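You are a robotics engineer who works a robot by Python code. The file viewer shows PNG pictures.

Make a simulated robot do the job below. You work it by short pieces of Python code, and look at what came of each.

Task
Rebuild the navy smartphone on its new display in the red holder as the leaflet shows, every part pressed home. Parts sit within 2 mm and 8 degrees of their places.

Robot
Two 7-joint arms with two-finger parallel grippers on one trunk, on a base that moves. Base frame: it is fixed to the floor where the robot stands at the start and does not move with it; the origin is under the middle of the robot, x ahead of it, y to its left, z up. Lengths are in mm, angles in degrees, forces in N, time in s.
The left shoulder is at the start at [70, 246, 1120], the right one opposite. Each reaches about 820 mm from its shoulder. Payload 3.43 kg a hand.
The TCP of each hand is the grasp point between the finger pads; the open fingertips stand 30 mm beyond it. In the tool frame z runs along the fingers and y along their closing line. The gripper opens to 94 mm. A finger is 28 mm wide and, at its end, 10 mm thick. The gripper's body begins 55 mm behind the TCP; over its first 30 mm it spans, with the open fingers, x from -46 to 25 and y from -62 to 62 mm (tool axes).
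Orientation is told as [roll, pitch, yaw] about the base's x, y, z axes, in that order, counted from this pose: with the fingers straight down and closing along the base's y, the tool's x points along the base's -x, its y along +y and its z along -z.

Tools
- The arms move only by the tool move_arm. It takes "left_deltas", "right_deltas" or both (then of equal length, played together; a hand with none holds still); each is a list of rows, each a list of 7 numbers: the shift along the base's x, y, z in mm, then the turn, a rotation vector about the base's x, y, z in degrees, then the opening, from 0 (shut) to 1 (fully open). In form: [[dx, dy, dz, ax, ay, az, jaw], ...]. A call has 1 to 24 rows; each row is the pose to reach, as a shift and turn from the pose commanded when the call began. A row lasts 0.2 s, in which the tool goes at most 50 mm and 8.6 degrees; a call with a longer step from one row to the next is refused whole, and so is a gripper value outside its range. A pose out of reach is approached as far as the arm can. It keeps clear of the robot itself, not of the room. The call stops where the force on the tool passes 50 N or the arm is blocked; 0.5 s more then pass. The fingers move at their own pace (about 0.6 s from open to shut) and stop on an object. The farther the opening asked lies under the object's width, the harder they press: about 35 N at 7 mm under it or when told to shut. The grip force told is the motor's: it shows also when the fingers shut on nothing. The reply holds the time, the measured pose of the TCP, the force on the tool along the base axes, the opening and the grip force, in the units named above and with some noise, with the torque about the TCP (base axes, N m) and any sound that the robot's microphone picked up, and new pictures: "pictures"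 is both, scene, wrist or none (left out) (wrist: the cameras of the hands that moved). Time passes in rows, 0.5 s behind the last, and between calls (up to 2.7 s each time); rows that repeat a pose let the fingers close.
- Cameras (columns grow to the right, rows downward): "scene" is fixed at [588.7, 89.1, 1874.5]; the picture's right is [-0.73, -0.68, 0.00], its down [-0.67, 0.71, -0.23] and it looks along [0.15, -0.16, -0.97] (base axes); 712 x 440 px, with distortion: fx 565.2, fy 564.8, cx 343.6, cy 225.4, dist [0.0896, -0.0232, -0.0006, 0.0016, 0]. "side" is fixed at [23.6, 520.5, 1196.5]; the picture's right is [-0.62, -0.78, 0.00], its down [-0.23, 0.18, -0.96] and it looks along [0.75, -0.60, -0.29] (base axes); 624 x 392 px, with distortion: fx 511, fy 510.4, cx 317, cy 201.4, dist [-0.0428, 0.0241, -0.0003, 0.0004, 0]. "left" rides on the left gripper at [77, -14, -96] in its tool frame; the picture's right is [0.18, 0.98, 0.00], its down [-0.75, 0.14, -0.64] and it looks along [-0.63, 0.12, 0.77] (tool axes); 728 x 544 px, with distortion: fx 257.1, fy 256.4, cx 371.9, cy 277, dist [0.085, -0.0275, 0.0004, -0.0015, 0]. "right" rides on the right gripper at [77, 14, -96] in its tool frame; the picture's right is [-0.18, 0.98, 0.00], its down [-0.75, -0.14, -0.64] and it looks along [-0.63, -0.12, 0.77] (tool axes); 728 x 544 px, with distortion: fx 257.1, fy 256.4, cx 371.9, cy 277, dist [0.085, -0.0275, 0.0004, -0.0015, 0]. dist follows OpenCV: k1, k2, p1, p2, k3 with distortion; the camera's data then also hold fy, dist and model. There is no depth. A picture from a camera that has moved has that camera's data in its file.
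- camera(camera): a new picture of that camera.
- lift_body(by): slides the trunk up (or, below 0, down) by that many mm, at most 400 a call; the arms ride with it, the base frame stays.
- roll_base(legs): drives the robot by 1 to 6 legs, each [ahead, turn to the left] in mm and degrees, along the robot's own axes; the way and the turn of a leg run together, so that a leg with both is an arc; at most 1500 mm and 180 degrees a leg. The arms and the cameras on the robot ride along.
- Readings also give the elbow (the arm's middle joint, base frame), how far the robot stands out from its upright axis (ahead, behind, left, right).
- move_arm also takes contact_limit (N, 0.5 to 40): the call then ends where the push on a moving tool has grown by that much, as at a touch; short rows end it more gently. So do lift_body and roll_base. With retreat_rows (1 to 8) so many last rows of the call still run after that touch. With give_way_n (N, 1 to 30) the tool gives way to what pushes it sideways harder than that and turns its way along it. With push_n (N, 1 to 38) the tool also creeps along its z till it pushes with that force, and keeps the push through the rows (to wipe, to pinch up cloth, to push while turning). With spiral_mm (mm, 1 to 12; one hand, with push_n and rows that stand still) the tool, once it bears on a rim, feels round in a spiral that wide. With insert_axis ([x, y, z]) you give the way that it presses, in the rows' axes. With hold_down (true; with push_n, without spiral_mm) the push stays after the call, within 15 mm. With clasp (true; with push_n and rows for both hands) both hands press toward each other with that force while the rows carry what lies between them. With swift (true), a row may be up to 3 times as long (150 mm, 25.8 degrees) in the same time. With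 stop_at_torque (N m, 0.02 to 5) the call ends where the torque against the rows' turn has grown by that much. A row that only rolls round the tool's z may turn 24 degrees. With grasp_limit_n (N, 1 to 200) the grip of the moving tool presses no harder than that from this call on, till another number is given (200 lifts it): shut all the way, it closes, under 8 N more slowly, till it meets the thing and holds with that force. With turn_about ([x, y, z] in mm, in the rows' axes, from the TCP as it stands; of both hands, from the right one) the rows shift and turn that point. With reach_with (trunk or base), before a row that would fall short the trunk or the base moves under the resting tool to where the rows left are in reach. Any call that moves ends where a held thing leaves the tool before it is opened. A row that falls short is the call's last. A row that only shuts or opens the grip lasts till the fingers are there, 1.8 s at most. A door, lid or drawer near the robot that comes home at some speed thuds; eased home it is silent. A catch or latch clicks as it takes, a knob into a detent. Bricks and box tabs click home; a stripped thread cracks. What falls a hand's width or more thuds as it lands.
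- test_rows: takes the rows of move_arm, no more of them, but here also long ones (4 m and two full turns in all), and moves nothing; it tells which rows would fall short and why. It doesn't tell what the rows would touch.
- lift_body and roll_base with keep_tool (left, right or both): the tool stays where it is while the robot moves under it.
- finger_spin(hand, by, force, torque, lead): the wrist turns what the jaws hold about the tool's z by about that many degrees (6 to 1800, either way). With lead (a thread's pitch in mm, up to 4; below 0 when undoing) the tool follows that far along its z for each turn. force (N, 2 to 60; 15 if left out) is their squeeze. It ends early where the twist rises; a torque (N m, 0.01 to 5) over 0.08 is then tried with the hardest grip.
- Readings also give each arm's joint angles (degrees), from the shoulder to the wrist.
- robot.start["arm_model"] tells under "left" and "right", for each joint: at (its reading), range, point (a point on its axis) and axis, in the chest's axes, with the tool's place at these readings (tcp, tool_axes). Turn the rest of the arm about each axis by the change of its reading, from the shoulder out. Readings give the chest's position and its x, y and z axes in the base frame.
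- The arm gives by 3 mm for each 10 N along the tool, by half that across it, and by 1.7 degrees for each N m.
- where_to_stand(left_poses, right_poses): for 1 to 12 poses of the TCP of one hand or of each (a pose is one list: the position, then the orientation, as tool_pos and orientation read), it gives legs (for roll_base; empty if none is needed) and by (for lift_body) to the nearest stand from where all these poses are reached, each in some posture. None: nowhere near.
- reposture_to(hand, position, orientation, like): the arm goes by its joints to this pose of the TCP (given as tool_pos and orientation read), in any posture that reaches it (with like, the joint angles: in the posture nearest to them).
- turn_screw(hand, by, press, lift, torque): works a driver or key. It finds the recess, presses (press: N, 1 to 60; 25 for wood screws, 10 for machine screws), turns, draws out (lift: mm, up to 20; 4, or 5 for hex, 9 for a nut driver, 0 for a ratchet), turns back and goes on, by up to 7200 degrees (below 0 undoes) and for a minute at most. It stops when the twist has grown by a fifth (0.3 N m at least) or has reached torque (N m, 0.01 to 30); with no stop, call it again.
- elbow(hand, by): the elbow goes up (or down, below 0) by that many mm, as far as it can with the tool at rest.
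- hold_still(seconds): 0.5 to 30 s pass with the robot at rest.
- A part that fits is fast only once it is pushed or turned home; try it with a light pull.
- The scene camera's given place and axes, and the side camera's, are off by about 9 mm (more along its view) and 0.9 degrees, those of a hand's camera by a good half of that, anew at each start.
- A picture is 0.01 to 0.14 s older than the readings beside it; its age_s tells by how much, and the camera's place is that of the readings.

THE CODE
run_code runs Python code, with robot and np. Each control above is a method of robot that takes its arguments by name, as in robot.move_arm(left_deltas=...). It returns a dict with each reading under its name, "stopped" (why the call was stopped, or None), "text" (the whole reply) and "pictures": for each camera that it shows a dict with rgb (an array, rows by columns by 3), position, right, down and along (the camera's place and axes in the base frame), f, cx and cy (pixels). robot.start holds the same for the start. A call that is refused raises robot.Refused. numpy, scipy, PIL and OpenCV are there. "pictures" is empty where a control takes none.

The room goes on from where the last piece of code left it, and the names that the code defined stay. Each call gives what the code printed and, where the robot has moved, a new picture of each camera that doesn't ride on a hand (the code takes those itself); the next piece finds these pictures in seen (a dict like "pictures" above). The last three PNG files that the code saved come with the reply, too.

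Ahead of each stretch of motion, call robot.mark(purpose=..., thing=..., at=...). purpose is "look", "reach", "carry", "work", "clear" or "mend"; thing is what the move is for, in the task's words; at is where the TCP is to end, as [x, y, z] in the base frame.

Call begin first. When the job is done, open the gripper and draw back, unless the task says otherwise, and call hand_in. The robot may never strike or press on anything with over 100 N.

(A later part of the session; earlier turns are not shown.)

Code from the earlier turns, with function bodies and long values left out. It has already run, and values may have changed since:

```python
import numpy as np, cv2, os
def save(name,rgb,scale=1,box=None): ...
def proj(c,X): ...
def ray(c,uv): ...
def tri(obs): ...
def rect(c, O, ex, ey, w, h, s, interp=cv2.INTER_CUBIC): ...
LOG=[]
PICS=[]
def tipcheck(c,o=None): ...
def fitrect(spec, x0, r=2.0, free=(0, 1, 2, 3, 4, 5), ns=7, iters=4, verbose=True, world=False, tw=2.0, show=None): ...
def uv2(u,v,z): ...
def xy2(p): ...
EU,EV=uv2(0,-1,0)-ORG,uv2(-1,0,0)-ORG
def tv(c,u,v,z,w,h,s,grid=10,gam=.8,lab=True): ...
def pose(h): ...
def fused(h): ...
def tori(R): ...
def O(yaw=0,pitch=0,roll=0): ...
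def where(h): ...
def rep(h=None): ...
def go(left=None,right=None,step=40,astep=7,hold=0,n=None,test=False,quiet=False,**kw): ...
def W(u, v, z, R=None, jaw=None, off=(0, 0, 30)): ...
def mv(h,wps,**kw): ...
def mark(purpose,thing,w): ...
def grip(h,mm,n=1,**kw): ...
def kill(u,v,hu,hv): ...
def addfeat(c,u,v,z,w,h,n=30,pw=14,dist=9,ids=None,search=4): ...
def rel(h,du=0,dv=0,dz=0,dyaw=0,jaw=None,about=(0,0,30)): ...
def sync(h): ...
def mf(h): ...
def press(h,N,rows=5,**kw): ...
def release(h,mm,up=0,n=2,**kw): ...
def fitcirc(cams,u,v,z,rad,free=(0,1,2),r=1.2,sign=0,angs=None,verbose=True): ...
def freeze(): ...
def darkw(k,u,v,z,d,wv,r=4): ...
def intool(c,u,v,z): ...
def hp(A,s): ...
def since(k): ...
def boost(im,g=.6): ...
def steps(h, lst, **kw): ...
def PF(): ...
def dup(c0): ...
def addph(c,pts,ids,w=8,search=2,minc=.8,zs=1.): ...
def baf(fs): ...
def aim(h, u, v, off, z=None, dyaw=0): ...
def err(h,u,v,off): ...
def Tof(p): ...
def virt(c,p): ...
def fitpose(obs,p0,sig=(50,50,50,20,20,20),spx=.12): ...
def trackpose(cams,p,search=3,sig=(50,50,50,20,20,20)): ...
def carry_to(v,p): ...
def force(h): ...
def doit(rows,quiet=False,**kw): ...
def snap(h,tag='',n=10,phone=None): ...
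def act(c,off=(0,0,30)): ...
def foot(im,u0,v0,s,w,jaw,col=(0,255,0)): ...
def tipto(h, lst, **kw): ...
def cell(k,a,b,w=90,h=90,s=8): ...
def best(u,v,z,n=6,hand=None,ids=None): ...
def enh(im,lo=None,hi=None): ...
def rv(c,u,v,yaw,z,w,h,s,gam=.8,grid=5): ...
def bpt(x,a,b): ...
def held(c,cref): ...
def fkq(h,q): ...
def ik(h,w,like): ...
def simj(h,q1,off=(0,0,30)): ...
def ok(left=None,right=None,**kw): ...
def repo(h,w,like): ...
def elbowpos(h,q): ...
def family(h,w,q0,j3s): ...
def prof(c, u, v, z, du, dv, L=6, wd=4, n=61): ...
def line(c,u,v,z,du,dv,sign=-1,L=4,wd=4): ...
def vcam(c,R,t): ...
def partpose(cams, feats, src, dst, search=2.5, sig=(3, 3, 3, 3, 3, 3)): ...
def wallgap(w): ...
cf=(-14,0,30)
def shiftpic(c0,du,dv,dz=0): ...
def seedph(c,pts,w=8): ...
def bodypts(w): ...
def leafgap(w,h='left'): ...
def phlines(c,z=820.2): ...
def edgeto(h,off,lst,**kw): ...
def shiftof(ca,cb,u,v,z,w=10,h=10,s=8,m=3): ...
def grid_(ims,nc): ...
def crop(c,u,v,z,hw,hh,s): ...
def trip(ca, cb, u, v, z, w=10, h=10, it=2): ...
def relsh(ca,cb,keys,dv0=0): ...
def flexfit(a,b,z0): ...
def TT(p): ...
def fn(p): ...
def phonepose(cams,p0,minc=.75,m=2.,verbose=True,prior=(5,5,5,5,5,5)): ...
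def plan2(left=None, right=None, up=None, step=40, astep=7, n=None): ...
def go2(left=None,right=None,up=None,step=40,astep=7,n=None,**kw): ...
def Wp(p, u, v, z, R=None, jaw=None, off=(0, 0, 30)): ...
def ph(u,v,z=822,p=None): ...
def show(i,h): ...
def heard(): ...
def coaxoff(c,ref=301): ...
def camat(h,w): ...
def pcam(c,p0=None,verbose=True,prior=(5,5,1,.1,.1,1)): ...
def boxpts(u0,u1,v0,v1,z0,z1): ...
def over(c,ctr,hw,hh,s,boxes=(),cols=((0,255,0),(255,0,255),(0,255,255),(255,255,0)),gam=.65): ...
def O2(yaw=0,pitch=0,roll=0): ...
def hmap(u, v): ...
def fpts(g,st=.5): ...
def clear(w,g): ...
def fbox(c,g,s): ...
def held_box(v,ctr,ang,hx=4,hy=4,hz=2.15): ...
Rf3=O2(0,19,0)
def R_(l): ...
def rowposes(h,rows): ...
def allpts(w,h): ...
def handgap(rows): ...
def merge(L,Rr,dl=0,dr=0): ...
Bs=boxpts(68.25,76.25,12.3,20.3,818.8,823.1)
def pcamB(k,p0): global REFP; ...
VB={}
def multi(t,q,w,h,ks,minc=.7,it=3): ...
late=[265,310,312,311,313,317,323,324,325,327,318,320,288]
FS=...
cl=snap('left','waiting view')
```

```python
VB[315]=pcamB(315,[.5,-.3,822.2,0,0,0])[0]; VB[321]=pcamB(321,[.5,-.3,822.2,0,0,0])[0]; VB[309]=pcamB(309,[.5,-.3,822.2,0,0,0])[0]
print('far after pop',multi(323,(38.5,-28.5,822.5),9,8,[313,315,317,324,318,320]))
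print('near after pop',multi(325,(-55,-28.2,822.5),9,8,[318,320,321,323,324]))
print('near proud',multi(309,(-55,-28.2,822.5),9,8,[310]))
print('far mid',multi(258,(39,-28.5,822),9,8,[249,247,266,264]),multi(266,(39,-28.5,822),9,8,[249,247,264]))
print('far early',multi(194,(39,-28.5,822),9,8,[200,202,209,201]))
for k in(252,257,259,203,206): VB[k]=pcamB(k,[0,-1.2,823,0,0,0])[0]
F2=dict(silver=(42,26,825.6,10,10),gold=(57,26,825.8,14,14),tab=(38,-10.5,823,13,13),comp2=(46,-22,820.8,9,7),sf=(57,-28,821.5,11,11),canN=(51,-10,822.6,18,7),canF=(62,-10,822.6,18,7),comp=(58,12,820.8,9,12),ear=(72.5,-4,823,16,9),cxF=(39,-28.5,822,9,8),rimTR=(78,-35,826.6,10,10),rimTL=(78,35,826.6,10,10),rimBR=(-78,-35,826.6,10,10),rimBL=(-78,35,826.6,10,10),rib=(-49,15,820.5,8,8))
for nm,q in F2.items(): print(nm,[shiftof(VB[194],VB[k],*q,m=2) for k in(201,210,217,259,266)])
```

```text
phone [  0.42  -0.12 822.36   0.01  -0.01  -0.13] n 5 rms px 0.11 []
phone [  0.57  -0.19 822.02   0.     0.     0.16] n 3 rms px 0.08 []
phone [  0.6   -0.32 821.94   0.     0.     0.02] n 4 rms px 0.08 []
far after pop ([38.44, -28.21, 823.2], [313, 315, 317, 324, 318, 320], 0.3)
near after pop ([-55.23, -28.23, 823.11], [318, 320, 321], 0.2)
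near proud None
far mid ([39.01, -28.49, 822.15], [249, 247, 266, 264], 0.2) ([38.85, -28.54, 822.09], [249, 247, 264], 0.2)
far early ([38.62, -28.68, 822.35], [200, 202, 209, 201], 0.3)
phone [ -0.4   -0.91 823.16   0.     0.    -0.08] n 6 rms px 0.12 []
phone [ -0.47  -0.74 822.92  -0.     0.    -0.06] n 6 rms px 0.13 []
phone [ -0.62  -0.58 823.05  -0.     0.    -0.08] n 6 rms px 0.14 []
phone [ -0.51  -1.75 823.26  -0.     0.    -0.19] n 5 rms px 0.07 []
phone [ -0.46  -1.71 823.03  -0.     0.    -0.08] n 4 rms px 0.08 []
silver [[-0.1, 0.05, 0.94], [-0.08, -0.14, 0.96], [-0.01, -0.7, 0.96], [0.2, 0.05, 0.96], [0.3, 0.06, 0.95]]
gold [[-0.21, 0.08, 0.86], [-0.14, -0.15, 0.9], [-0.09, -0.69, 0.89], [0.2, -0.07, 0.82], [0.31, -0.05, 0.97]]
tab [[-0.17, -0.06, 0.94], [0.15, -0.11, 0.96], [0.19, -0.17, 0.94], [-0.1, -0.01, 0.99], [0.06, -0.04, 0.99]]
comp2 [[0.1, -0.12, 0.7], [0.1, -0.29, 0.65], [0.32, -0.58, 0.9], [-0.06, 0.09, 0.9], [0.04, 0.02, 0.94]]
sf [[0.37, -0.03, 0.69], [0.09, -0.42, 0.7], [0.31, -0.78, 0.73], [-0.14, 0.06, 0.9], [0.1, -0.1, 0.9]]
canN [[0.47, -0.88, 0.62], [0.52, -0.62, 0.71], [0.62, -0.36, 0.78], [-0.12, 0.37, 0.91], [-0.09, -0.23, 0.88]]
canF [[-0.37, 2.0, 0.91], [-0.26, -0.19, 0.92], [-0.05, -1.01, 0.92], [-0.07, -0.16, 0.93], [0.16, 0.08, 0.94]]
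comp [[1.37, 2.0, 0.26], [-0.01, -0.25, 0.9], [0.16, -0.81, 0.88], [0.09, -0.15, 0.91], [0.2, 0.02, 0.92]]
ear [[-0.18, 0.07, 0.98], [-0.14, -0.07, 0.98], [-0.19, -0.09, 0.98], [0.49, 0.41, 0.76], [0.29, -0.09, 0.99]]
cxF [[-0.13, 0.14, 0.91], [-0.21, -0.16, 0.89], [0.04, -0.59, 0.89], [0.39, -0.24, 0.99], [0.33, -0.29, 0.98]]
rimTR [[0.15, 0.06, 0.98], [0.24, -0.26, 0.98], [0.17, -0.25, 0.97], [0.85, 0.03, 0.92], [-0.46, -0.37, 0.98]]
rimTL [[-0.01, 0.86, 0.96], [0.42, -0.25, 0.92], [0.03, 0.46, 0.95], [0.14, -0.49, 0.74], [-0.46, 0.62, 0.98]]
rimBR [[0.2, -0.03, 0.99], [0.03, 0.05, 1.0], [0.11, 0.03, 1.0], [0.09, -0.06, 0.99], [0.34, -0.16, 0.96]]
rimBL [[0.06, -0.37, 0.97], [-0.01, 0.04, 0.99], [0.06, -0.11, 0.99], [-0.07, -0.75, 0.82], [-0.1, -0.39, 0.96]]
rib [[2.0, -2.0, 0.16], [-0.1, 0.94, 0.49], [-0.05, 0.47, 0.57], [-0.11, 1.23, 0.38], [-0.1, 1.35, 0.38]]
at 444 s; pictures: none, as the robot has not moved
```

```python
def lk(ca,cb,u,v,z,w,h,s=6,only=None):
    # gradient-based small shift with gain/offset (and a linear light ramp)
    g=lambda c,du=0,dv=0: cv2.GaussianBlur(rect(c,uv2(u+du,v+dv,z),EU,EV,w,h,s).astype(np.float32),(0,0),2.5)
    A=g(ca); d=np.zeros(2); yy,xx=np.mgrid[:A.shape[0],:A.shape[1]]; xx=(xx/xx.max()-.5)[...,None]+0*A; yy=(yy/yy.max()-.5)[...,None]+0*A
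    for it in range(6):
        Bm=g(cb,*d); gu=-np.gradient(Bm,axis=0)*s; gv=-np.gradient(Bm,axis=1)*s
        cols=[gu*(only!='v'),gv,-A,-np.ones_like(A),-A*xx,-A*yy]
        M=np.stack([c_.ravel() for c_ in cols],1); x=np.linalg.lstsq(M,-Bm.ravel(),rcond=None)[0]; d+=np.clip(x[:2],-.7,.7)
    return d.round(2).tolist()
G=dict(top=(100,8,813,16,10),rimTL=(77,33,826.6,10,10),ear=(72.5,-4,823,14,8),gold=(57.7,26,825.8,14,14),silver=(42.5,25.7,825.5,10,10),can=(57,0,822.6,10,14),flexF=(41,5.5,823.6,14,9),text=(22,22,823.1,16,12),b1=(12,32,823.1,8,8),b4=(12,-15,823.1,7,8),b2=(-35,32,823.1,8,8),motor=(-58,26,822,10,10),flexN=(-56,6,823.6,14,9),usb=(-75,5,822.7,10,9),spk=(-62,-6,821,8,8))
for a,b in((265,269),(269,271),(310,312)):
    A=PICS[a]; Bc=held(PICS[b],A); print(a,b,{k:lk(A,Bc,*q) for k,q in G.items()})
    print('   coax',[lk(A,Bc,u_,-28.5,822,12,8,only='v')[1] for u_ in(-2,-10,-18,-26)],'flex',[lk(A,Bc,u_,6,823.6,16,8,only='v')[1] for u_ in(20,0,-20,-42)])
```

```text
265 269 {'top': [0.14, 0.58], 'rimTL': [0.07, 0.07], 'ear': [0.16, 0.08], 'gold': [0.03, 0.03], 'silver': [0.06, 0.06], 'can': [-0.03, 0.06], 'flexF': [0.35, 0.27], 'text': [0.05, 0.06], 'b1': [0.03, 0.04], 'b4': [0.09, -0.11], 'b2': [0.08, 0.02], 'motor': [0.3, 0.15], 'flexN': [0.15, 0.02], 'usb': [0.1, -0.07], 'spk': [0.19, 0.01]}
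   coax [0.04, 0.07, 0.03, 0.16] flex [0.04, 0.02, -0.02, 0.01]
269 271 {'top': [-0.15, -0.35], 'rimTL': [-0.04, -0.32], 'ear': [-0.03, -0.23], 'gold': [-0.06, -0.24], 'silver': [-0.05, -0.31], 'can': [0.07, -0.3], 'flexF': [-0.03, -0.28], 'text': [0.01, -0.26], 'b1': [0.01, -0.29], 'b4': [0.17, -0.08], 'b2': [0.05, -0.19], 'motor': [0.1, -0.29], 'flexN': [0.24, -0.17], 'usb': [0.37, 0.02], 'spk': [0.07, -0.03]}
   coax [-0.01, -0.05, -0.05, -0.08] flex [-0.24, -0.26, -0.15, -0.19]
310 312 {'top': [0.01, -0.21], 'rimTL': [-0.03, -0.24], 'ear': [0.11, -0.11], 'gold': [-0.09, -0.26], 'silver': [-0.09, -0.25], 'can': [0.05, -0.08], 'flexF': [-0.03, -0.31], 'text': [-0.06, -0.25], 'b1': [-0.05, -0.18], 'b4': [0.05, -0.28], 'b2': [-0.08, -0.28], 'motor': [0.08, -0.18], 'flexN': [0.06, -0.21], 'usb': [0.0, -0.12], 'spk': [0.11, -0.18]}
   coax [1.84, -0.91, -1.31, -1.71] flex [-0.34, -0.34, -0.24, -0.27]
at 444 s; pictures: none, as the robot has not moved
```

```python
for k in(204,205,207,211,216): 
    try: VB[k]=pcamB(k,[.1,-.4,822.5,0,0,0])[0]
    except Exception as e: print(k,e)
save('a.png',grid_([tv(VB[k],45,0,821.5,84,76,6,grid=10) for k in (192,193,200,209,194,249,247,326,320,266)],5))
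```

```text
phone [  0.36  -0.42 822.48   0.     0.     0.06] n 2 rms px 0.00 []
phone [  0.25  -0.54 822.78  -0.    -0.    -0.01] n 2 rms px 0.00 []
phone [  0.56  -0.2  822.09   0.     0.    -0.02] n 3 rms px 0.09 []
phone [  0.15  -0.62 823.38   0.     0.01  -0.09] n 4 rms px 0.16 []
phone [  0.48  -0.25 822.22   0.     0.     0.02] n 3 rms px 0.14 []
at 444 s; pictures: none, as the robot has not moved
```

```python
save('a.png',grid_([tv(VB[k],45,0,821.5,84,76,6,grid=10) for k in (192,193,200,209,194,249)],3))
save('b.png',grid_([tv(VB[k],45,0,821.5,84,76,6,grid=10) for k in (247,326,320,266,258,324)],3))
```

```text
at 444 s; pictures: a.png, b.png
```

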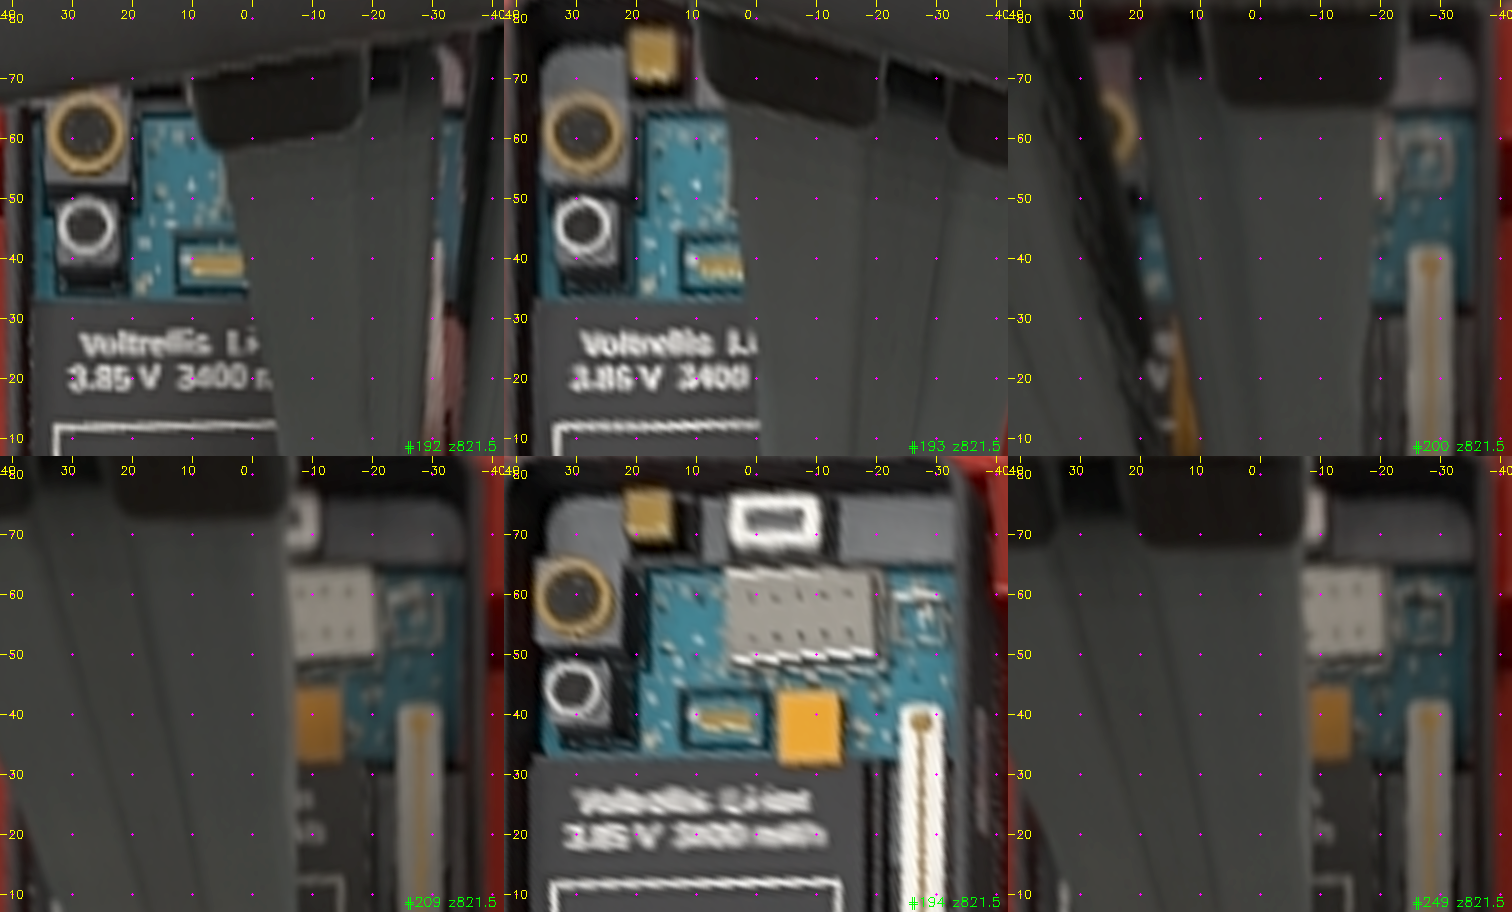

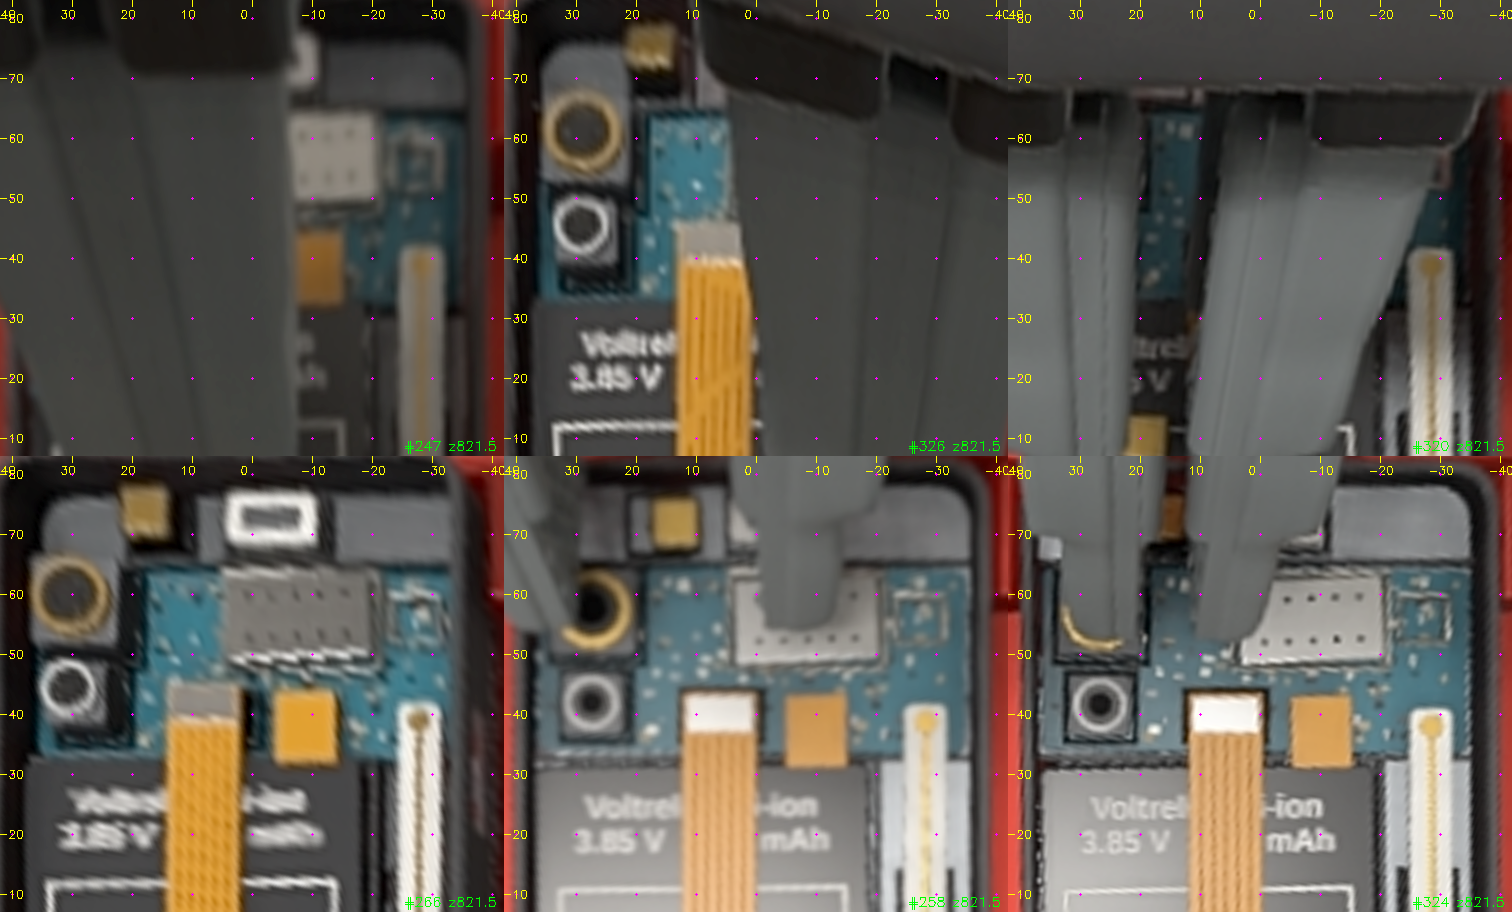

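```python
F3=dict(silver=(42,26,825.6,10,10),tab=(38,-10.5,823,13,13),comp2=(44,-21,820.8,8,10),sf=(57,-28,821.5,11,11),can=(53,-15,822.6,12,8),comp=(44,16,820.8,6,16),flexF=(41,5.5,823.7,15,9),text=(22,22,823.1,12,11),b4=(11.6,-15,823.1,7,7),ribend=(14,-23.8,821,4,6),ribend2=(-31,-23.8,821,4,6),ribx=(32.5,-21,820.5,6,6),rimTR=(78,-35,826.6,10,10),farrib=(65.5,-28,820.5,10,5))
for nm,q in F3.items(): print(nm,[shiftof(VB[258],VB[k],*q,m=1.5) for k in(251,264,323,324)])
print()
for nm,q in dict(silver=(42,26,825.6,10,10),gold=(57,26,825.8,14,14),comp=(56,11,820.8,9,14),flexF=(41,7,823.7,10,9),usb=(-75,5,822.7,10,8),flexN=(-56,6,823.7,14,9),motor=(-58,26,822,10,10)).items(): print(nm,[shiftof(VB[193],VB[k],*q,m=1.5) for k in(192,311,325,326,327)],[shiftof(VB[265],VB[k],*q,m=1.5) for k in(310,312)])
```

```text
silver [[0.01, -0.0, 0.99], [-0.0, 0.07, 0.99], [-0.05, 0.04, 0.97], [-0.08, -0.03, 0.97]]
tab [[0.03, -0.0, 1.0], [0.1, 0.03, 0.99], [0.03, 0.09, 0.97], [0.04, 0.09, 0.97]]
comp2 [[-0.04, -0.13, 0.93], [-0.04, -0.15, 0.93], [-0.08, -0.52, 0.7], [-0.05, -0.25, 0.79]]
sf [[0.06, -0.02, 0.93], [0.14, -0.0, 0.93], [0.16, 0.12, 0.86], [0.06, 0.11, 0.82]]
can [[0.01, 0.1, 0.95], [0.26, 0.32, 0.87], [0.19, 0.22, 0.63], [0.14, 0.08, 0.63]]
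comp [[-0.0, 0.05, 0.99], [0.01, 0.06, 0.99], [-0.01, 0.04, 0.96], [0.01, 0.02, 0.95]]
flexF [[-0.0, -0.01, 1.0], [0.09, -0.0, 0.99], [0.0, 0.07, 0.98], [0.01, 0.03, 0.98]]
text [[-0.0, -0.02, 0.99], [-0.02, -0.01, 0.98], [-0.02, -0.0, 0.93], [-0.01, -0.01, 0.93]]
b4 [[0.01, -0.01, 0.99], [-0.01, -0.0, 0.99], [-0.01, -0.07, 0.93], [-0.02, -0.14, 0.94]]
ribend [[0.2, 0.02, 0.98], [0.32, 0.03, 0.99], [0.3, -0.01, 0.93], [0.25, -0.01, 0.93]]
ribend2 [[-0.03, -0.04, 0.99], [0.05, 0.02, 0.99], [-0.06, -0.15, 0.9], [-0.08, 0.01, 0.89]]
ribx [[-0.0, -0.01, 0.99], [0.0, -0.1, 0.96], [-0.05, -0.1, 0.94], [-0.08, -0.05, 0.93]]
rimTR [[-0.04, 0.02, 0.99], [0.07, 0.04, 0.95], [-0.1, 0.44, 0.94], [-0.3, 0.54, 0.92]]
farrib [[0.04, 0.12, 0.98], [0.01, 0.12, 0.94], [0.16, -0.25, 0.81], [-0.0, 0.82, 0.86]]

silver [[0.05, -0.01, 0.96], [0.18, 0.01, 0.98], [0.23, 0.06, 0.96], [0.13, 0.09, 0.96], [0.16, 0.08, 0.97]] [[0.0, 0.07, 0.96], [-0.08, 0.0, 0.97]]
gold [[0.0, 0.1, 0.87], [0.16, -0.14, 0.93], [0.39, -0.02, 0.96], [0.34, -0.12, 0.96], [0.23, 0.05, 0.96]] [[-0.01, 0.09, 0.96], [-0.08, -0.01, 0.96]]
comp [[-0.13, 0.19, 0.43], [0.19, -0.09, 0.88], [0.29, 0.25, 0.68], [0.01, -0.06, 0.93], [0.2, 0.1, 0.91]] [[-0.17, 0.16, 0.49], [-0.19, 0.1, 0.5]]
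flexF [[0.12, 0.83, 0.95], [-0.79, 1.28, 0.6], [-1.11, 1.5, 0.51], [-1.25, 1.14, 0.47], [-1.1, 1.4, 0.48]] [[0.21, 0.3, 0.96], [0.21, 0.23, 0.96]]
usb [[0.07, -0.1, 0.97], [0.06, 0.44, 0.97], [0.03, 0.42, 0.99], [0.07, 0.58, 0.98], [0.1, 0.42, 0.98]] [[-0.1, -0.02, 0.98], [-0.12, 0.11, 0.98]]
flexN [[0.12, 0.79, 0.98], [1.38, 1.5, 0.32], [-0.07, 1.5, 0.33], [-0.12, 1.5, 0.32], [1.4, 1.5, 0.35]] [[0.08, 0.06, 0.97], [0.11, 0.1, 0.97]]
motor [[0.07, 0.14, 0.95], [0.1, 0.15, 0.98], [0.08, 0.23, 0.98], [0.13, 0.28, 0.98], [0.15, 0.18, 0.98]] [[0.09, 0.17, 0.97], [0.23, 0.32, 0.98]]
at 444 s; pictures: none, as the robot has not moved
```

```python
for k in(269,271,300,304,306): VB[k]=pcamB(k,[.6,-.2,821.9,0,0,0])[0]
for nm,q in dict(cxN=(-55,-28.2,822,10,10),fence=(-55.5,-11,821.3,12,10),spk=(-62,-6,821.3,8,8),spkR=(-68,-22,820.5,14,10),b2=(-35.7,-15,823.1,7,7),b1=(-35.7,32,823.1,7,7)).items(): print(nm,[(k,shiftof(VB[265],VB[k],*q,m=4)) for k in(310,312)])
print([(k,shiftof(VB[249],VB[k],-55,-28.2,822,9,8)) for k in(247,245,267,309,311,325,326,327) if k in VB])
save('a.png',np.hstack([tv(VB[k],-48,-22,822,36,50,14,grid=2) for k in (265,310,312)]))
```

```text
phone [  0.94  -0.45 821.98  -0.01  -0.    -0.27] n 5 rms px 0.09 []
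phone [  0.88  -0.55 821.8   -0.01  -0.01  -0.31] n 5 rms px 0.14 []
phone [  1.12   0.1  822.18  -0.01   0.    -0.24] n 6 rms px 0.17 []
phone [  0.97   0.04 821.86  -0.01  -0.    -0.16] n 5 rms px 0.15 []
phone [  0.97   0.02 821.84  -0.01  -0.    -0.16] n 5 rms px 0.16 []
cxN [(310, [-3.3, -1.85, 0.96]), (312, [-0.12, 0.07, 0.97])]
fence [(310, [-0.09, 0.18, 0.92]), (312, [0.06, 0.37, 0.92])]
spk [(310, [-0.22, -0.13, 0.96]), (312, [-0.1, -0.05, 0.96])]
spkR [(310, [-0.17, 0.39, 0.92]), (312, [0.01, 0.16, 0.98])]
b2 [(310, [0.04, -0.06, 0.87]), (312, [0.27, -0.38, 0.86])]
b1 [(310, [0.07, 0.03, 0.99]), (312, [0.03, -0.04, 0.99])]
[(247, [0.03, 0.0, 0.99]), (245, [-0.04, -0.07, 0.99]), (309, [-0.41, -0.17, 0.97]), (311, [-0.53, -0.32, 0.96]), (325, [-0.37, -0.06, 0.97]), (326, [-0.48, -0.01, 0.98]), (327, [-0.47, -0.31, 0.97])]
at 444 s; pictures: a.png
```

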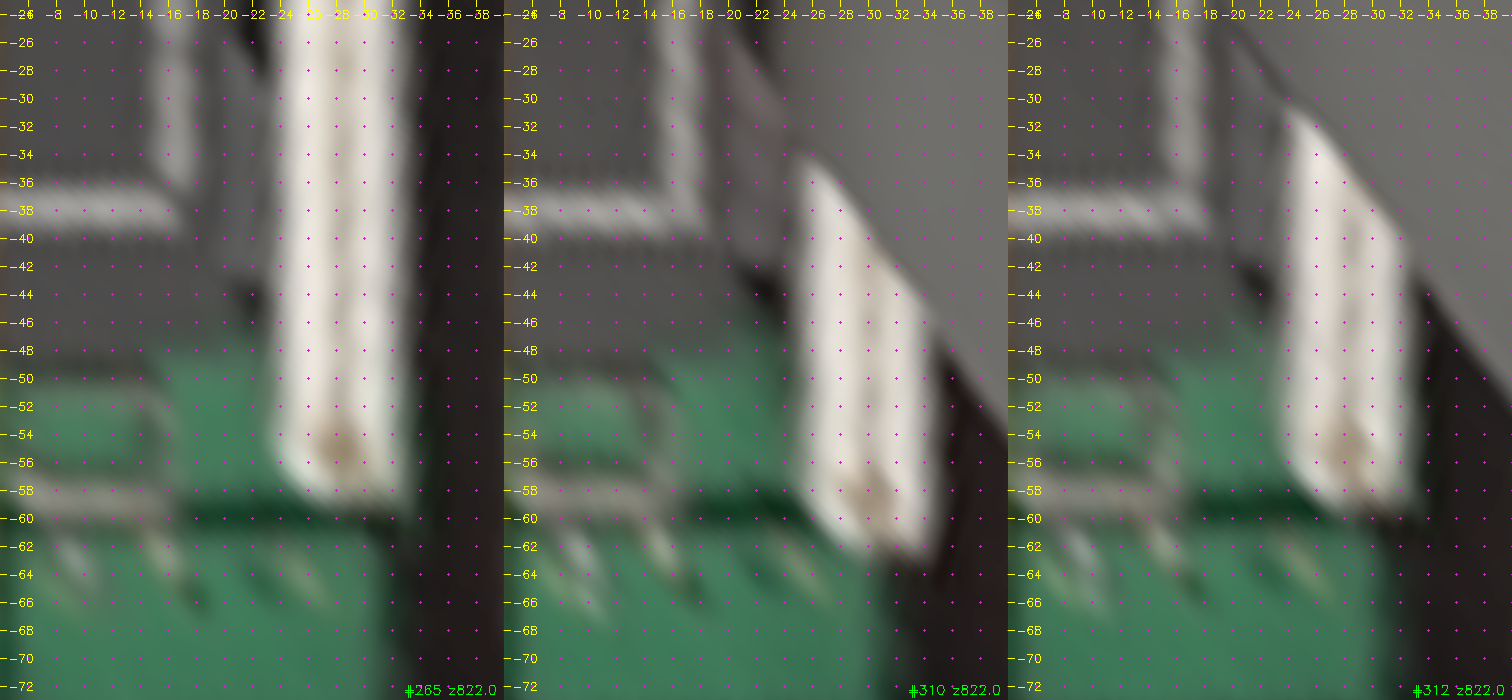

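```python
w=W(63,5.8,828,Rf3,0,cf); mark('mend','front camera',w)
go2(right=[W(40,-2,835,O(0,12,4),0,cf),w],up={'right':7})
c=snap('right','behind tilted front camera'); k=c['id']; VB[k],pa=pcamB(k,[.6,-.2,821.9,0,0,0]); va=VB[k]
print(xy2(va['P']+va['R']@cf))
print('coax near',multi(327,(-55,-28.2,822.5),9,8,[k]),'far vs proud',shiftof(VB[323],va,38.5,-28.3,823.2,9,8),'near',shiftof(VB[327],va,-53,-28.3,823.2,9,5))
save('a.png',np.hstack([tv(va,72,12,823.1,36,30,20,grid=2,gam=.6),tv(VB[327],72,12,823.1,36,30,20,grid=2,gam=.6)]))
save('b.png',tv(va,0,0,822,90,170,6))
```

```text
right tip [ 49.77   5.83 832.94] ori [ 0.01 19.   -0.03] | read tip [ 49.79   6.02 835.04] F [ 0.3 -0.1 -0.2] T [0.   0.01 0.02] open 0.1 grip 27.8 q [98, 5, 49, 78, -35, -81, 55] elb [-109, -144, 1235]
  t 446.3 stopped: None chest z 1217.9 ["right joints allow a turn about the tool's z of: [150.0, -250.0]"]
pic 329 right behind tilted front camera table feat 5 med 0.22 d [-0.81 -0.66 -0.74] [0.01 0.03 0.03] vs est [-0.86 -0.63  0.97]
   tip [ 48.87   5.26 833.92] ori [ 0.06 19.08 -0.24]
   cmd tip [ 49.06   5.33 833.73] ori [ 0.02 19.03 -0.09] g 0.81
phone [  0.8   -0.23 822.65  -0.    -0.    -0.04] n 6 rms px 0.09 []
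[ 61.3    5.48 828.7 ]
coax near ([-54.91, -28.08, 822.02], [329], 0.1) far vs proud [-0.14, 0.23, 0.99] near [0.89, 0.55, 0.95]
at 446 s; pictures: scene, side, a.png, b.png
```

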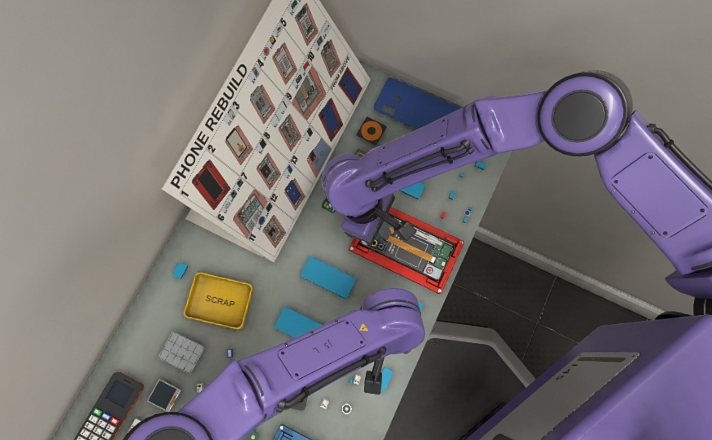

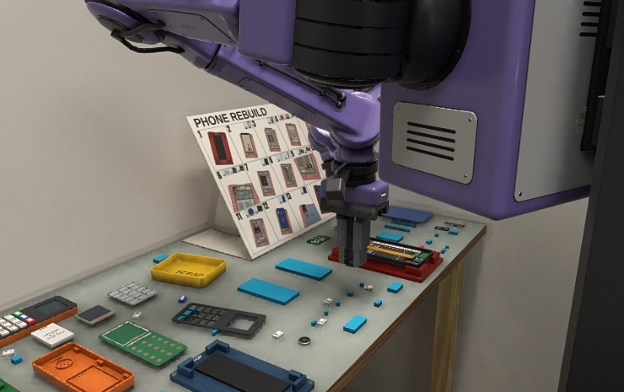

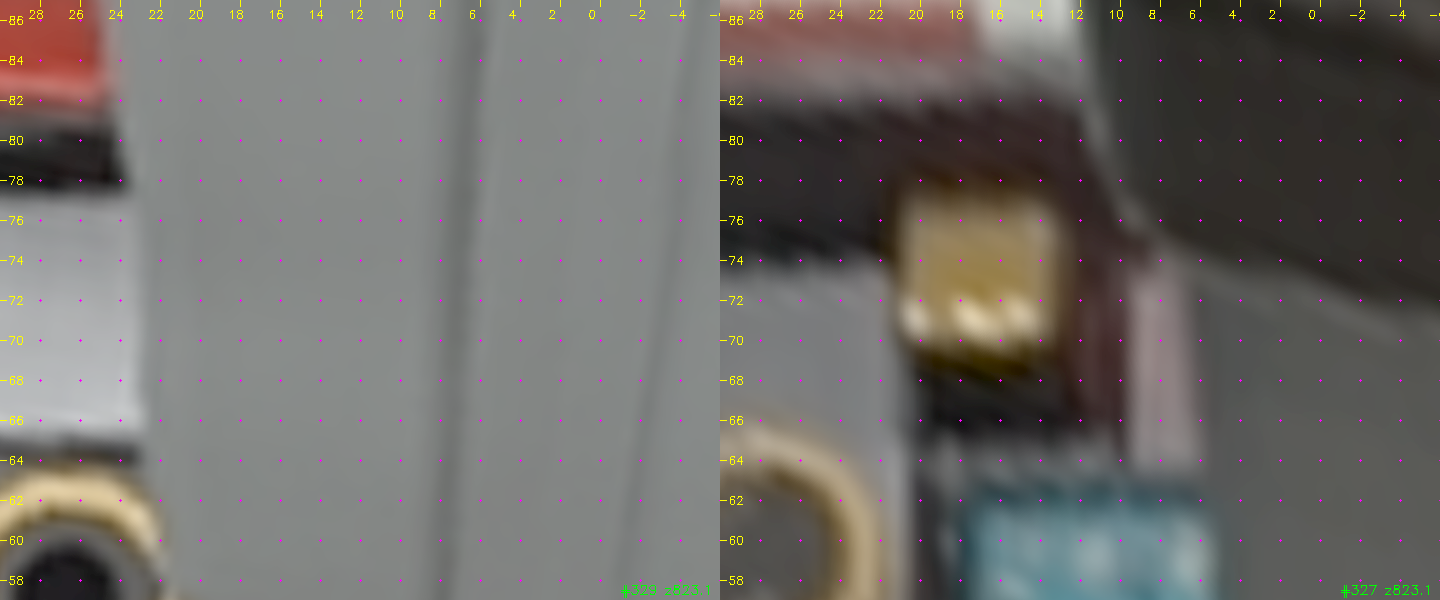

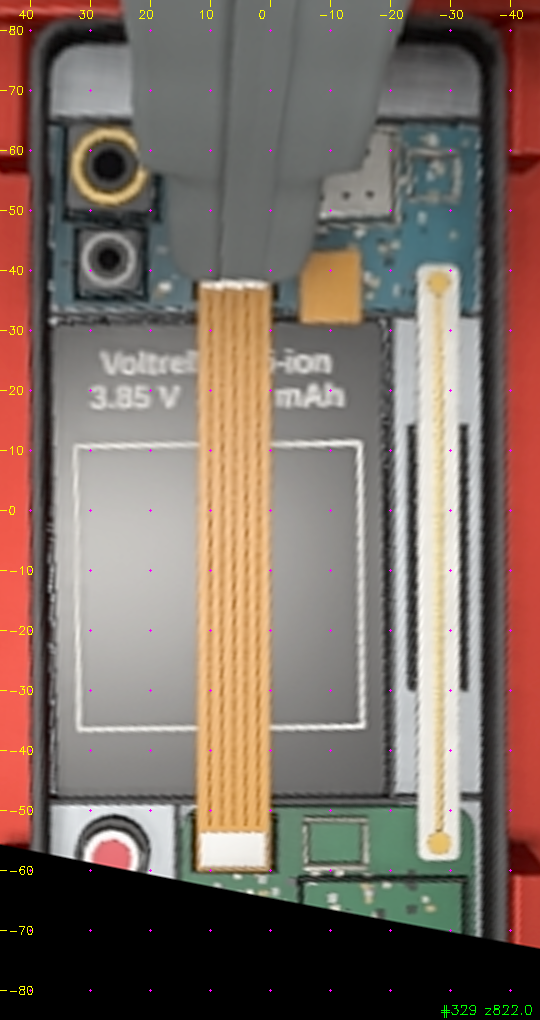

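```python
ims=[]
for k in(193,325,326,327):
    s=shiftof(VB[193],VB[k],57,26,825.8,14,14); print(k,s,shiftof(VB[193],VB[k],72.3,16.3,823.1,10,10))
    ims.append(tv(VB[k],70+s[0],18+s[1],823.1,24,28,16,grid=2,gam=.6))
ims2=[over(VB[k],(72,16,822),14,12,14,[Bs])[:,:392] for k in(193,325,326,327)]
save('a.png',np.hstack(ims)); save('b.png',np.hstack(ims2))
```

```text
193 [0.0, -0.0, 1.0] [0.0, -0.0, 1.0]
325 [0.39, -0.02, 0.96] [1.88, 0.61, 0.78]
326 [0.34, -0.12, 0.96] [1.66, 0.26, 0.85]
327 [0.23, 0.05, 0.96] [1.69, 0.67, 0.84]
at 446 s; pictures: a.png, b.png
```

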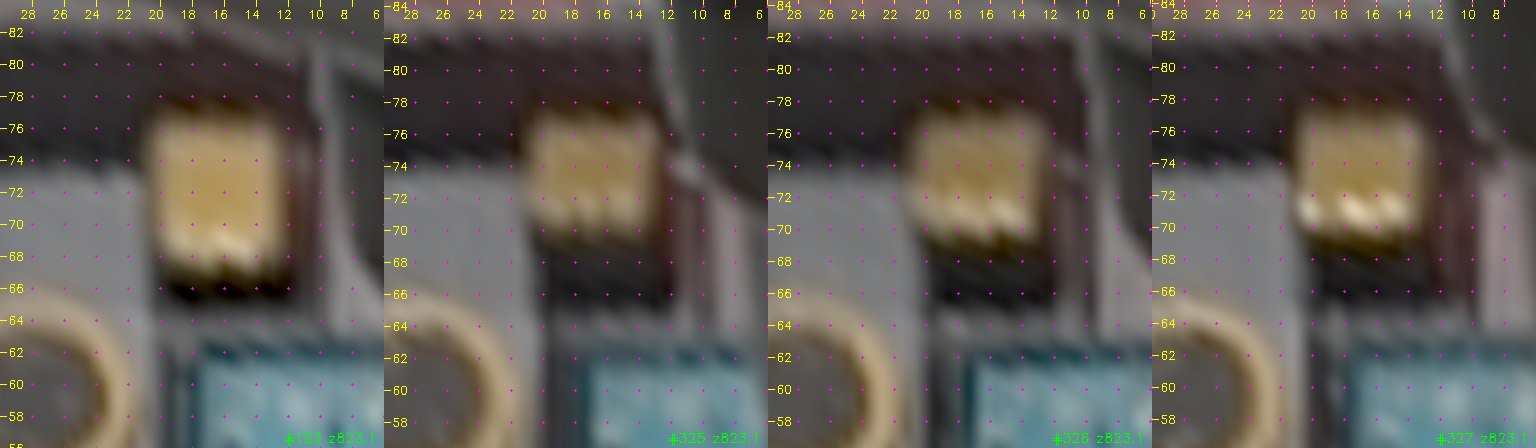

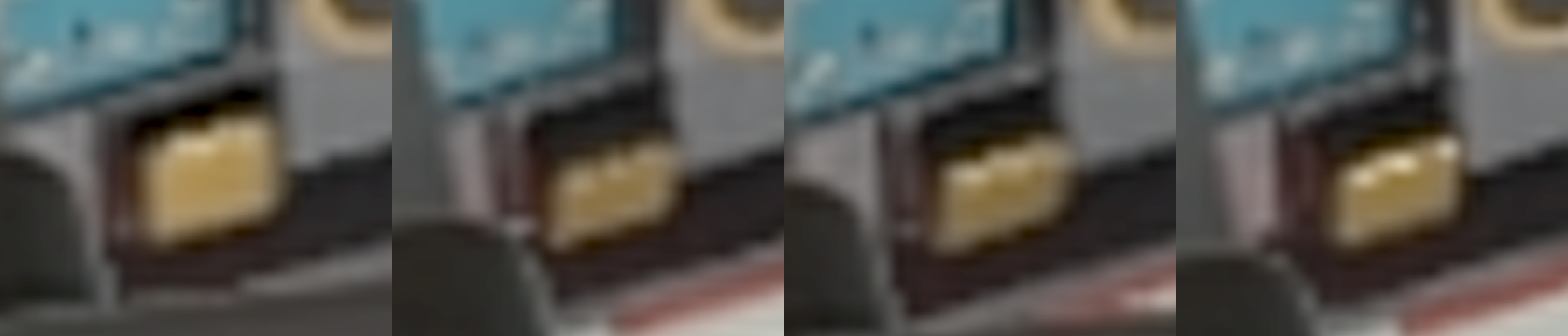

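```python
w=W(48,-26,834,O(0,16,3),0,cf); mark('mend','coax cable',w)
go2(right=[w],up={'right':3})
c=snap('right','top end from right'); k=c['id']; VB[k],pa=pcamB(k,[.6,-.2,821.9,0,0,0]); va=VB[k]
print('front cam',multi(k,(72.5,16.5,823.1),10,10,[325,326,327],minc=.6))
print('gold',multi(k,(57,26,825.8),14,14,[325,326,327]))
print('ear',multi(k,(72.5,-4,823),16,9,[313,315,317,265,266],minc=.6))
print('coax far',multi(k,(38.5,-28.3,822),9,8,[329,327]),'near',multi(327,(-55,-28.2,822),9,8,[k,329]))
save('a.png',np.hstack([tv(va,70,6,823.1,50,30,18,grid=2,gam=.6),tv(VB[264],70,6,823.1,50,30,18,grid=2,gam=.6)]))
```

```text
right tip [ 34.63 -26.03 837.79] ori [ 2.96 15.98 -0.  ] | read tip [ 35.46 -26.27 837.12] F [-0.3 -0.6  0.4] T [-0.01  0.01  0.01] open 0.1 grip 27.4 q [99, 14, 49, 86, -41, -75, 52] elb [-135, -179, 1245]
  t 447.7 stopped: None chest z 1220.1 ["right joints allow a turn about the tool's z of: [160.0, -250.0]"]
pic 330 right top end from right PHONE feat 5 med 0.37 d [-0.95 -0.68  0.52] [ 0.    0.02 -0.14] vs est [-0.1  -0.81 -0.13]
   tip [ 34.62 -26.95 837.63] ori [ 2.71 15.79 -0.15]
   cmd tip [ 34.58 -26.7  837.68] ori [ 2.89 15.92 -0.05] g 0.79
phone [  0.39  -0.9  823.54  -0.     0.    -0.14] n 6 rms px 0.14 []
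front cam ([71.99, 16.34, 824.1], [325, 326, 327], 0.2)
gold ([56.96, 26.01, 825.87], [325, 326, 327], 0.1)
ear ([72.98, -4.29, 822.09], [265, 266], 0.6)
coax far None near ([-55.05, -28.11, 822.05], [330, 329], 0.2)
at 448 s; pictures: scene, side, a.png
```

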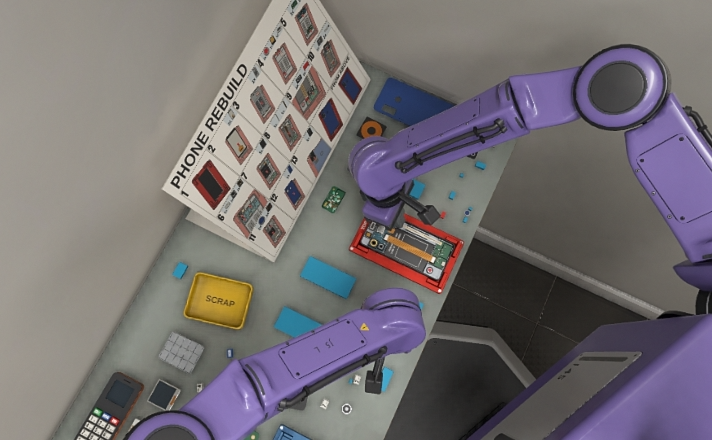

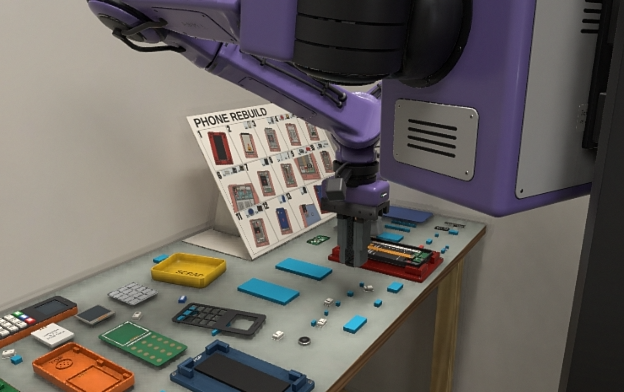

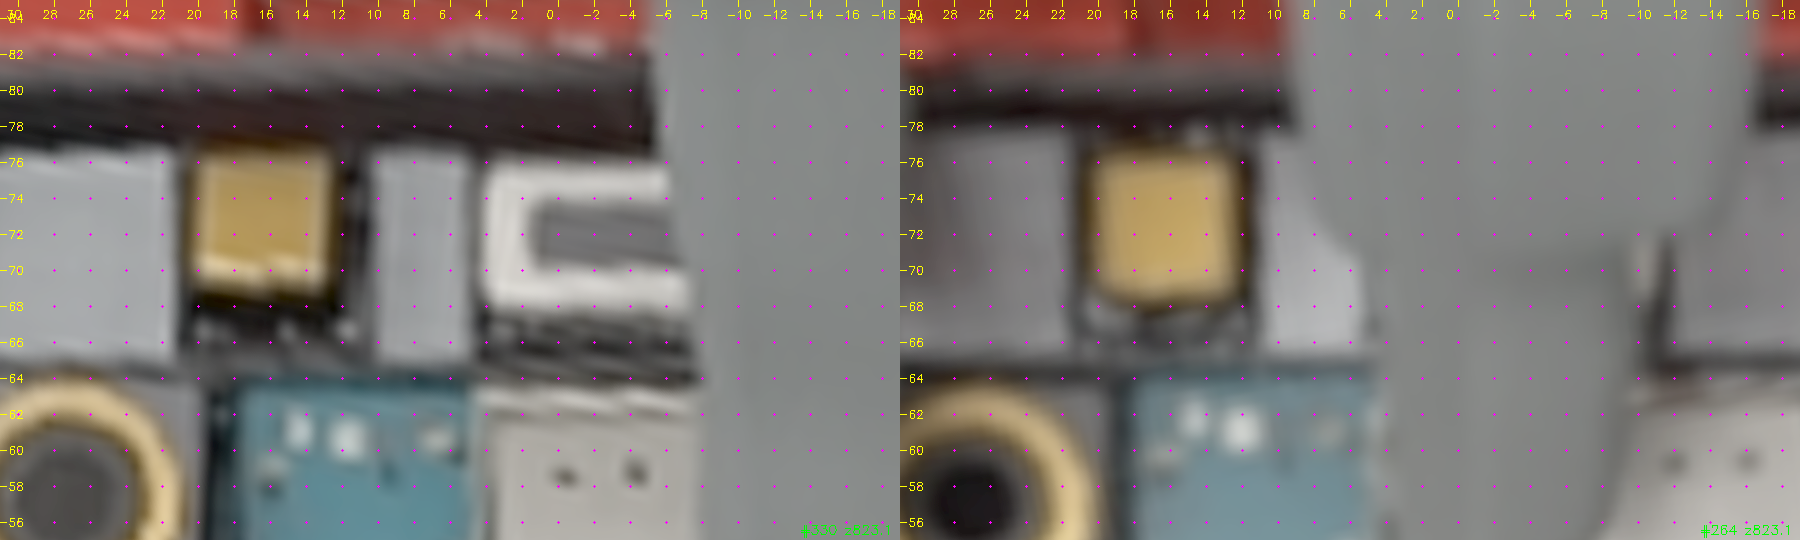

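```python
print('264 state',multi(264,(72.5,16.3,823.1),10,10,[265,266,269,271],minc=.6),multi(266,(72.5,16.3,823.5),10,10,[265,269,271],minc=.6))
print('193 state',multi(194,(72.5,16.3,823.5),10,10,[193],minc=.6))
for c_ in PICS[60:160]:
    if 'front' in c_['tag'] or 'ear' in c_['tag'] or 'motor' in c_['tag']: print(c_['id'],c_['hand'][0],c_['tag'],xy2(c_['position']).round(0).astype(int).tolist(),act(c_).round(1),tori(c_['R']))
for i in range(0,115):
    r=LOG[i]
    for h in('left','right'):
        if h+'_contact_force' in r and np.linalg.norm(r[h+'_contact_force'])>2.5:
            print(h[0],end=' '); show(i,h)
```

```text
264 state ([72.49, 16.45, 823.01], [265, 266, 269, 271], 0.2) ([73.18, 16.32, 823.07], [265, 269, 271], 0.6)
193 state ([72.5, 16.3, 823.46], [193], 0.0)
60 l front camera pull [-19, -2, 952] [ 64.6  15.5 821.4] [-0.01 -0.23  0.21]
62 l front camera pressed 3 [-20, -1, 952] [ 64.8  15.6 821.8] [-0.12 -0.83  0.25]
63 l front camera check [-42, 17, 971] [ 39.6  34.6 839.3] [ 0.21  0.47 -0.19]
64 r front camera check [-63, -143, 1016] [  19.1 -149.3  880.6] [0.12 0.19 0.44]
65 r front camera check [-63, -143, 1016] [  19.1 -149.3  880.6] [0.12 0.19 0.44]
72 l front camera tipped [-13, -2, 976] [ 70.  14. 845.] [-0.32 -0.03 -0.14]
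73 r front camera tipped [-64, -143, 1016] [  18.7 -149.1  880.7] [0.1  0.13 0.46]
74 r front camera tipped [-64, -143, 1016] [  18.8 -149.2  880.6] [0.09 0.13 0.42]
84 r above earpiece [-94, 142, 963] [-23.9  97.8 828.5] [ -0.03  -0.06 -27.74]
85 r around earpiece [-94, 141, 936] [-23.8  96.1 801. ] [ -0.09   0.02 -27.77]
86 r earpiece gripped [-93, 141, 936] [-23.3  96.3 801. ] [ -0.07  -0.   -27.78]
87 r earpiece over pocket [-19, 3, 963] [ 63.7  -3.4 827.8] [ 0.21  0.06 -0.19]
88 r earpiece near [-17, 3, 958] [ 65.2  -3.9 822.8] [ 0.13 -0.01 -0.26]
89 r earpiece down [-18, 2, 955] [ 64.7  -4.3 820.5] [ 0.18 -0.   -0.26]
90 r earpiece released [-19, 2, 959] [ 64.   -4.4 824. ] [ 0.15  0.02 -0.27]
91 r earpiece pressed [-17, 2, 955] [ 65.4  -4.4 820.5] [ 0.15 -0.09 -0.27]
92 r earpiece check [-18, 2, 965] [ 64.3  -4.4 830.3] [ 0.18  0.02 -0.3 ]
99 r front camera over pocket [-18, 22, 965] [ 64.9  15.3 830.2] [-0.1  -0.09 -0.1 ]
101 r front camera near [-18, 23, 958] [ 65.3  15.5 823.2] [-0.12 -0.11 -0.13]
102 r front camera down [-18, 22, 956] [ 65.   15.3 821.2] [-0.08 -0.25 -0.12]
l 11 22.5 tip [ -0.4   1.4 808.6] cnr [-14.3  -8.6 808.5] [0.3  0.   0.04] F [0.6 0.3 8.5] mean [0.89 0.47 7.73] T [ 0.16  0.23 -0.05] 76.7 None []
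l 12 23.8 tip [ -0.4   1.3 808.5] cnr [-14.4  -8.7 808.4] [ 0.3  -0.1   0.04] F [ 1.1  0.3 10. ] mean [ 0.2   0.51 10.49] T [0.18 0.17 0.  ] 76.7 None []
l 19 35.1 tip [  0.6   0.6 817.5] cnr [-13.4  -9.5 817.5] [0.1  0.   0.04] F [0.2 1.3 2.8] mean [ 0.25 -0.53  1.64] T [0.05 0.04 0.  ] 77.3 None []
l 20 36.5 tip [  1.4   0.3 816.3] cnr [-12.6  -9.7 816.3] [0.2  0.   0.04] F [ 0.5  0.7 18.7] mean [ 0.92  0.96 14.5 ] T [ 0.29  0.15 -0.04] 77.3 None ['heard: snap']
r 31 56.3 tip [-58.   23.7 820.5] cnr [-48.    9.7 820.5] [-0.3  -0.1  90.04] F [-1.3 -0.2  2.9] mean [-0.59 -0.32  3.01] T [-0.02 -0.02  0.02] 9.2 None []
r 32 57.5 tip [-58.   23.8 820.3] cnr [-48.    9.8 820.3] [-0.4  -0.1  90.04] F [-0.5 -0.6  8.9] mean [-0.79 -0.61  7.71] T [-0.04  0.   -0.04] 9.2 None []
r 35 62.9 tip [-58.2  21.  820.7] cnr [-48.2   7.  820.7] [-0.3  -0.1  89.94] F [-0.2 -0.8 10.7] mean [-0.73 -0.57  8.09] T [ 0.05  0.05 -0.01] 0.1 None []
l 45 78.9 tip [ 63.7  15.8 820. ] cnr [ 49.7   5.8 819.9] [ 0.3  -0.4  -0.16] F [-0.   1.2  2.6] mean [-0.09  0.26  2.93] T [ 0.03 -0.03 -0.03] 7.6 None []
l 47 81.2 tip [ 64.7  16.2 819.1] cnr [ 50.7   6.2 819. ] [ 0.   -0.5   0.04] F [-0.   0.9 10.3] mean [0.07 1.22 7.75] T [ 0.03 -0.02  0.02] 7.6 None []
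l 50 86.5 tip [ 64.   17.2 820.6] cnr [ 50.    7.2 820.4] [ 0.   -0.7  -0.06] F [-0.3  0.6 12.5] mean [0.07 0.97 9.17] T [ 0.06 -0.09 -0.02] 0.1 None []
l 56 95.3 tip [ 64.3  16.1 821.9] cnr [ 50.3   6.1 821.7] [-0.1  -0.8  -0.06] F [ 0.1  4.1 23.9] mean [ 0.04  2.81 19.82] T [ 0.12 -0.19  0.07] 0.0 None []
r 81 139.5 tip [ 66.3  -4.4 820.8] cnr [ 52.3 -14.4 820.8] [ 0.1  -0.1  -0.16] F [-1.8 -0.5  6.8] mean [-1.39 -0.8   7.39] T [-0.03  0.03 -0.02] 0.1 None []
r 90 157.3 tip [ 65.   15.3 821.3] cnr [ 51.    5.3 821.3] [-0.1  -0.1  -0.16] F [0.5 0.9 3.7] mean [-0.6  -0.17  4.87] T [ 0.03 -0.05 -0.01] 7.9 None []
r 91 158.2 tip [ 65.3  15.8 819.9] cnr [ 51.3   5.8 819.9] [-0.3  -0.2  -0.06] F [ 0.  -1.3  2.9] mean None T [-0.06 -0.05 -0.04] 8.0 None []
r 92 161.4 tip [ 64.8  14.2 821.3] cnr [ 50.8   4.2 821.2] [ 0.2  -0.2  -0.16] F [-1.4 -0.5 10.9] mean None T [ 0.01 -0.03 -0.04] 0.0 None []
l 97 169.7 tip [372.3 329.3 804.7] cnr [356.8 322.3 801.8] [ -0.2  -12.2  -11.86] F [1.4 0.9 2.6] mean [0.31 0.49 2.54] T [-0.03  0.02  0.01] 14.1 None []
l 105 182.9 tip [-63.4   3.8 823.1] cnr [-77.2  -6.  820.1] [  0.3  -12.    -0.66] F [ 1.7  2.3 14.2] mean [ 1.58  1.62 13.8 ] T [0.04 0.06 0.01] 7.8 None []
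l 106 186.4 tip [-52.8 -10.2 823.2] cnr [-66.6 -20.  820.2] [  0.2  -12.    -0.66] F [-0.2  2.7 18.3] mean [ 0.05  2.4  18.21] T [0.1  0.12 0.  ] 0.2 None []
at 448 s; pictures: none, as the robot has not moved
```

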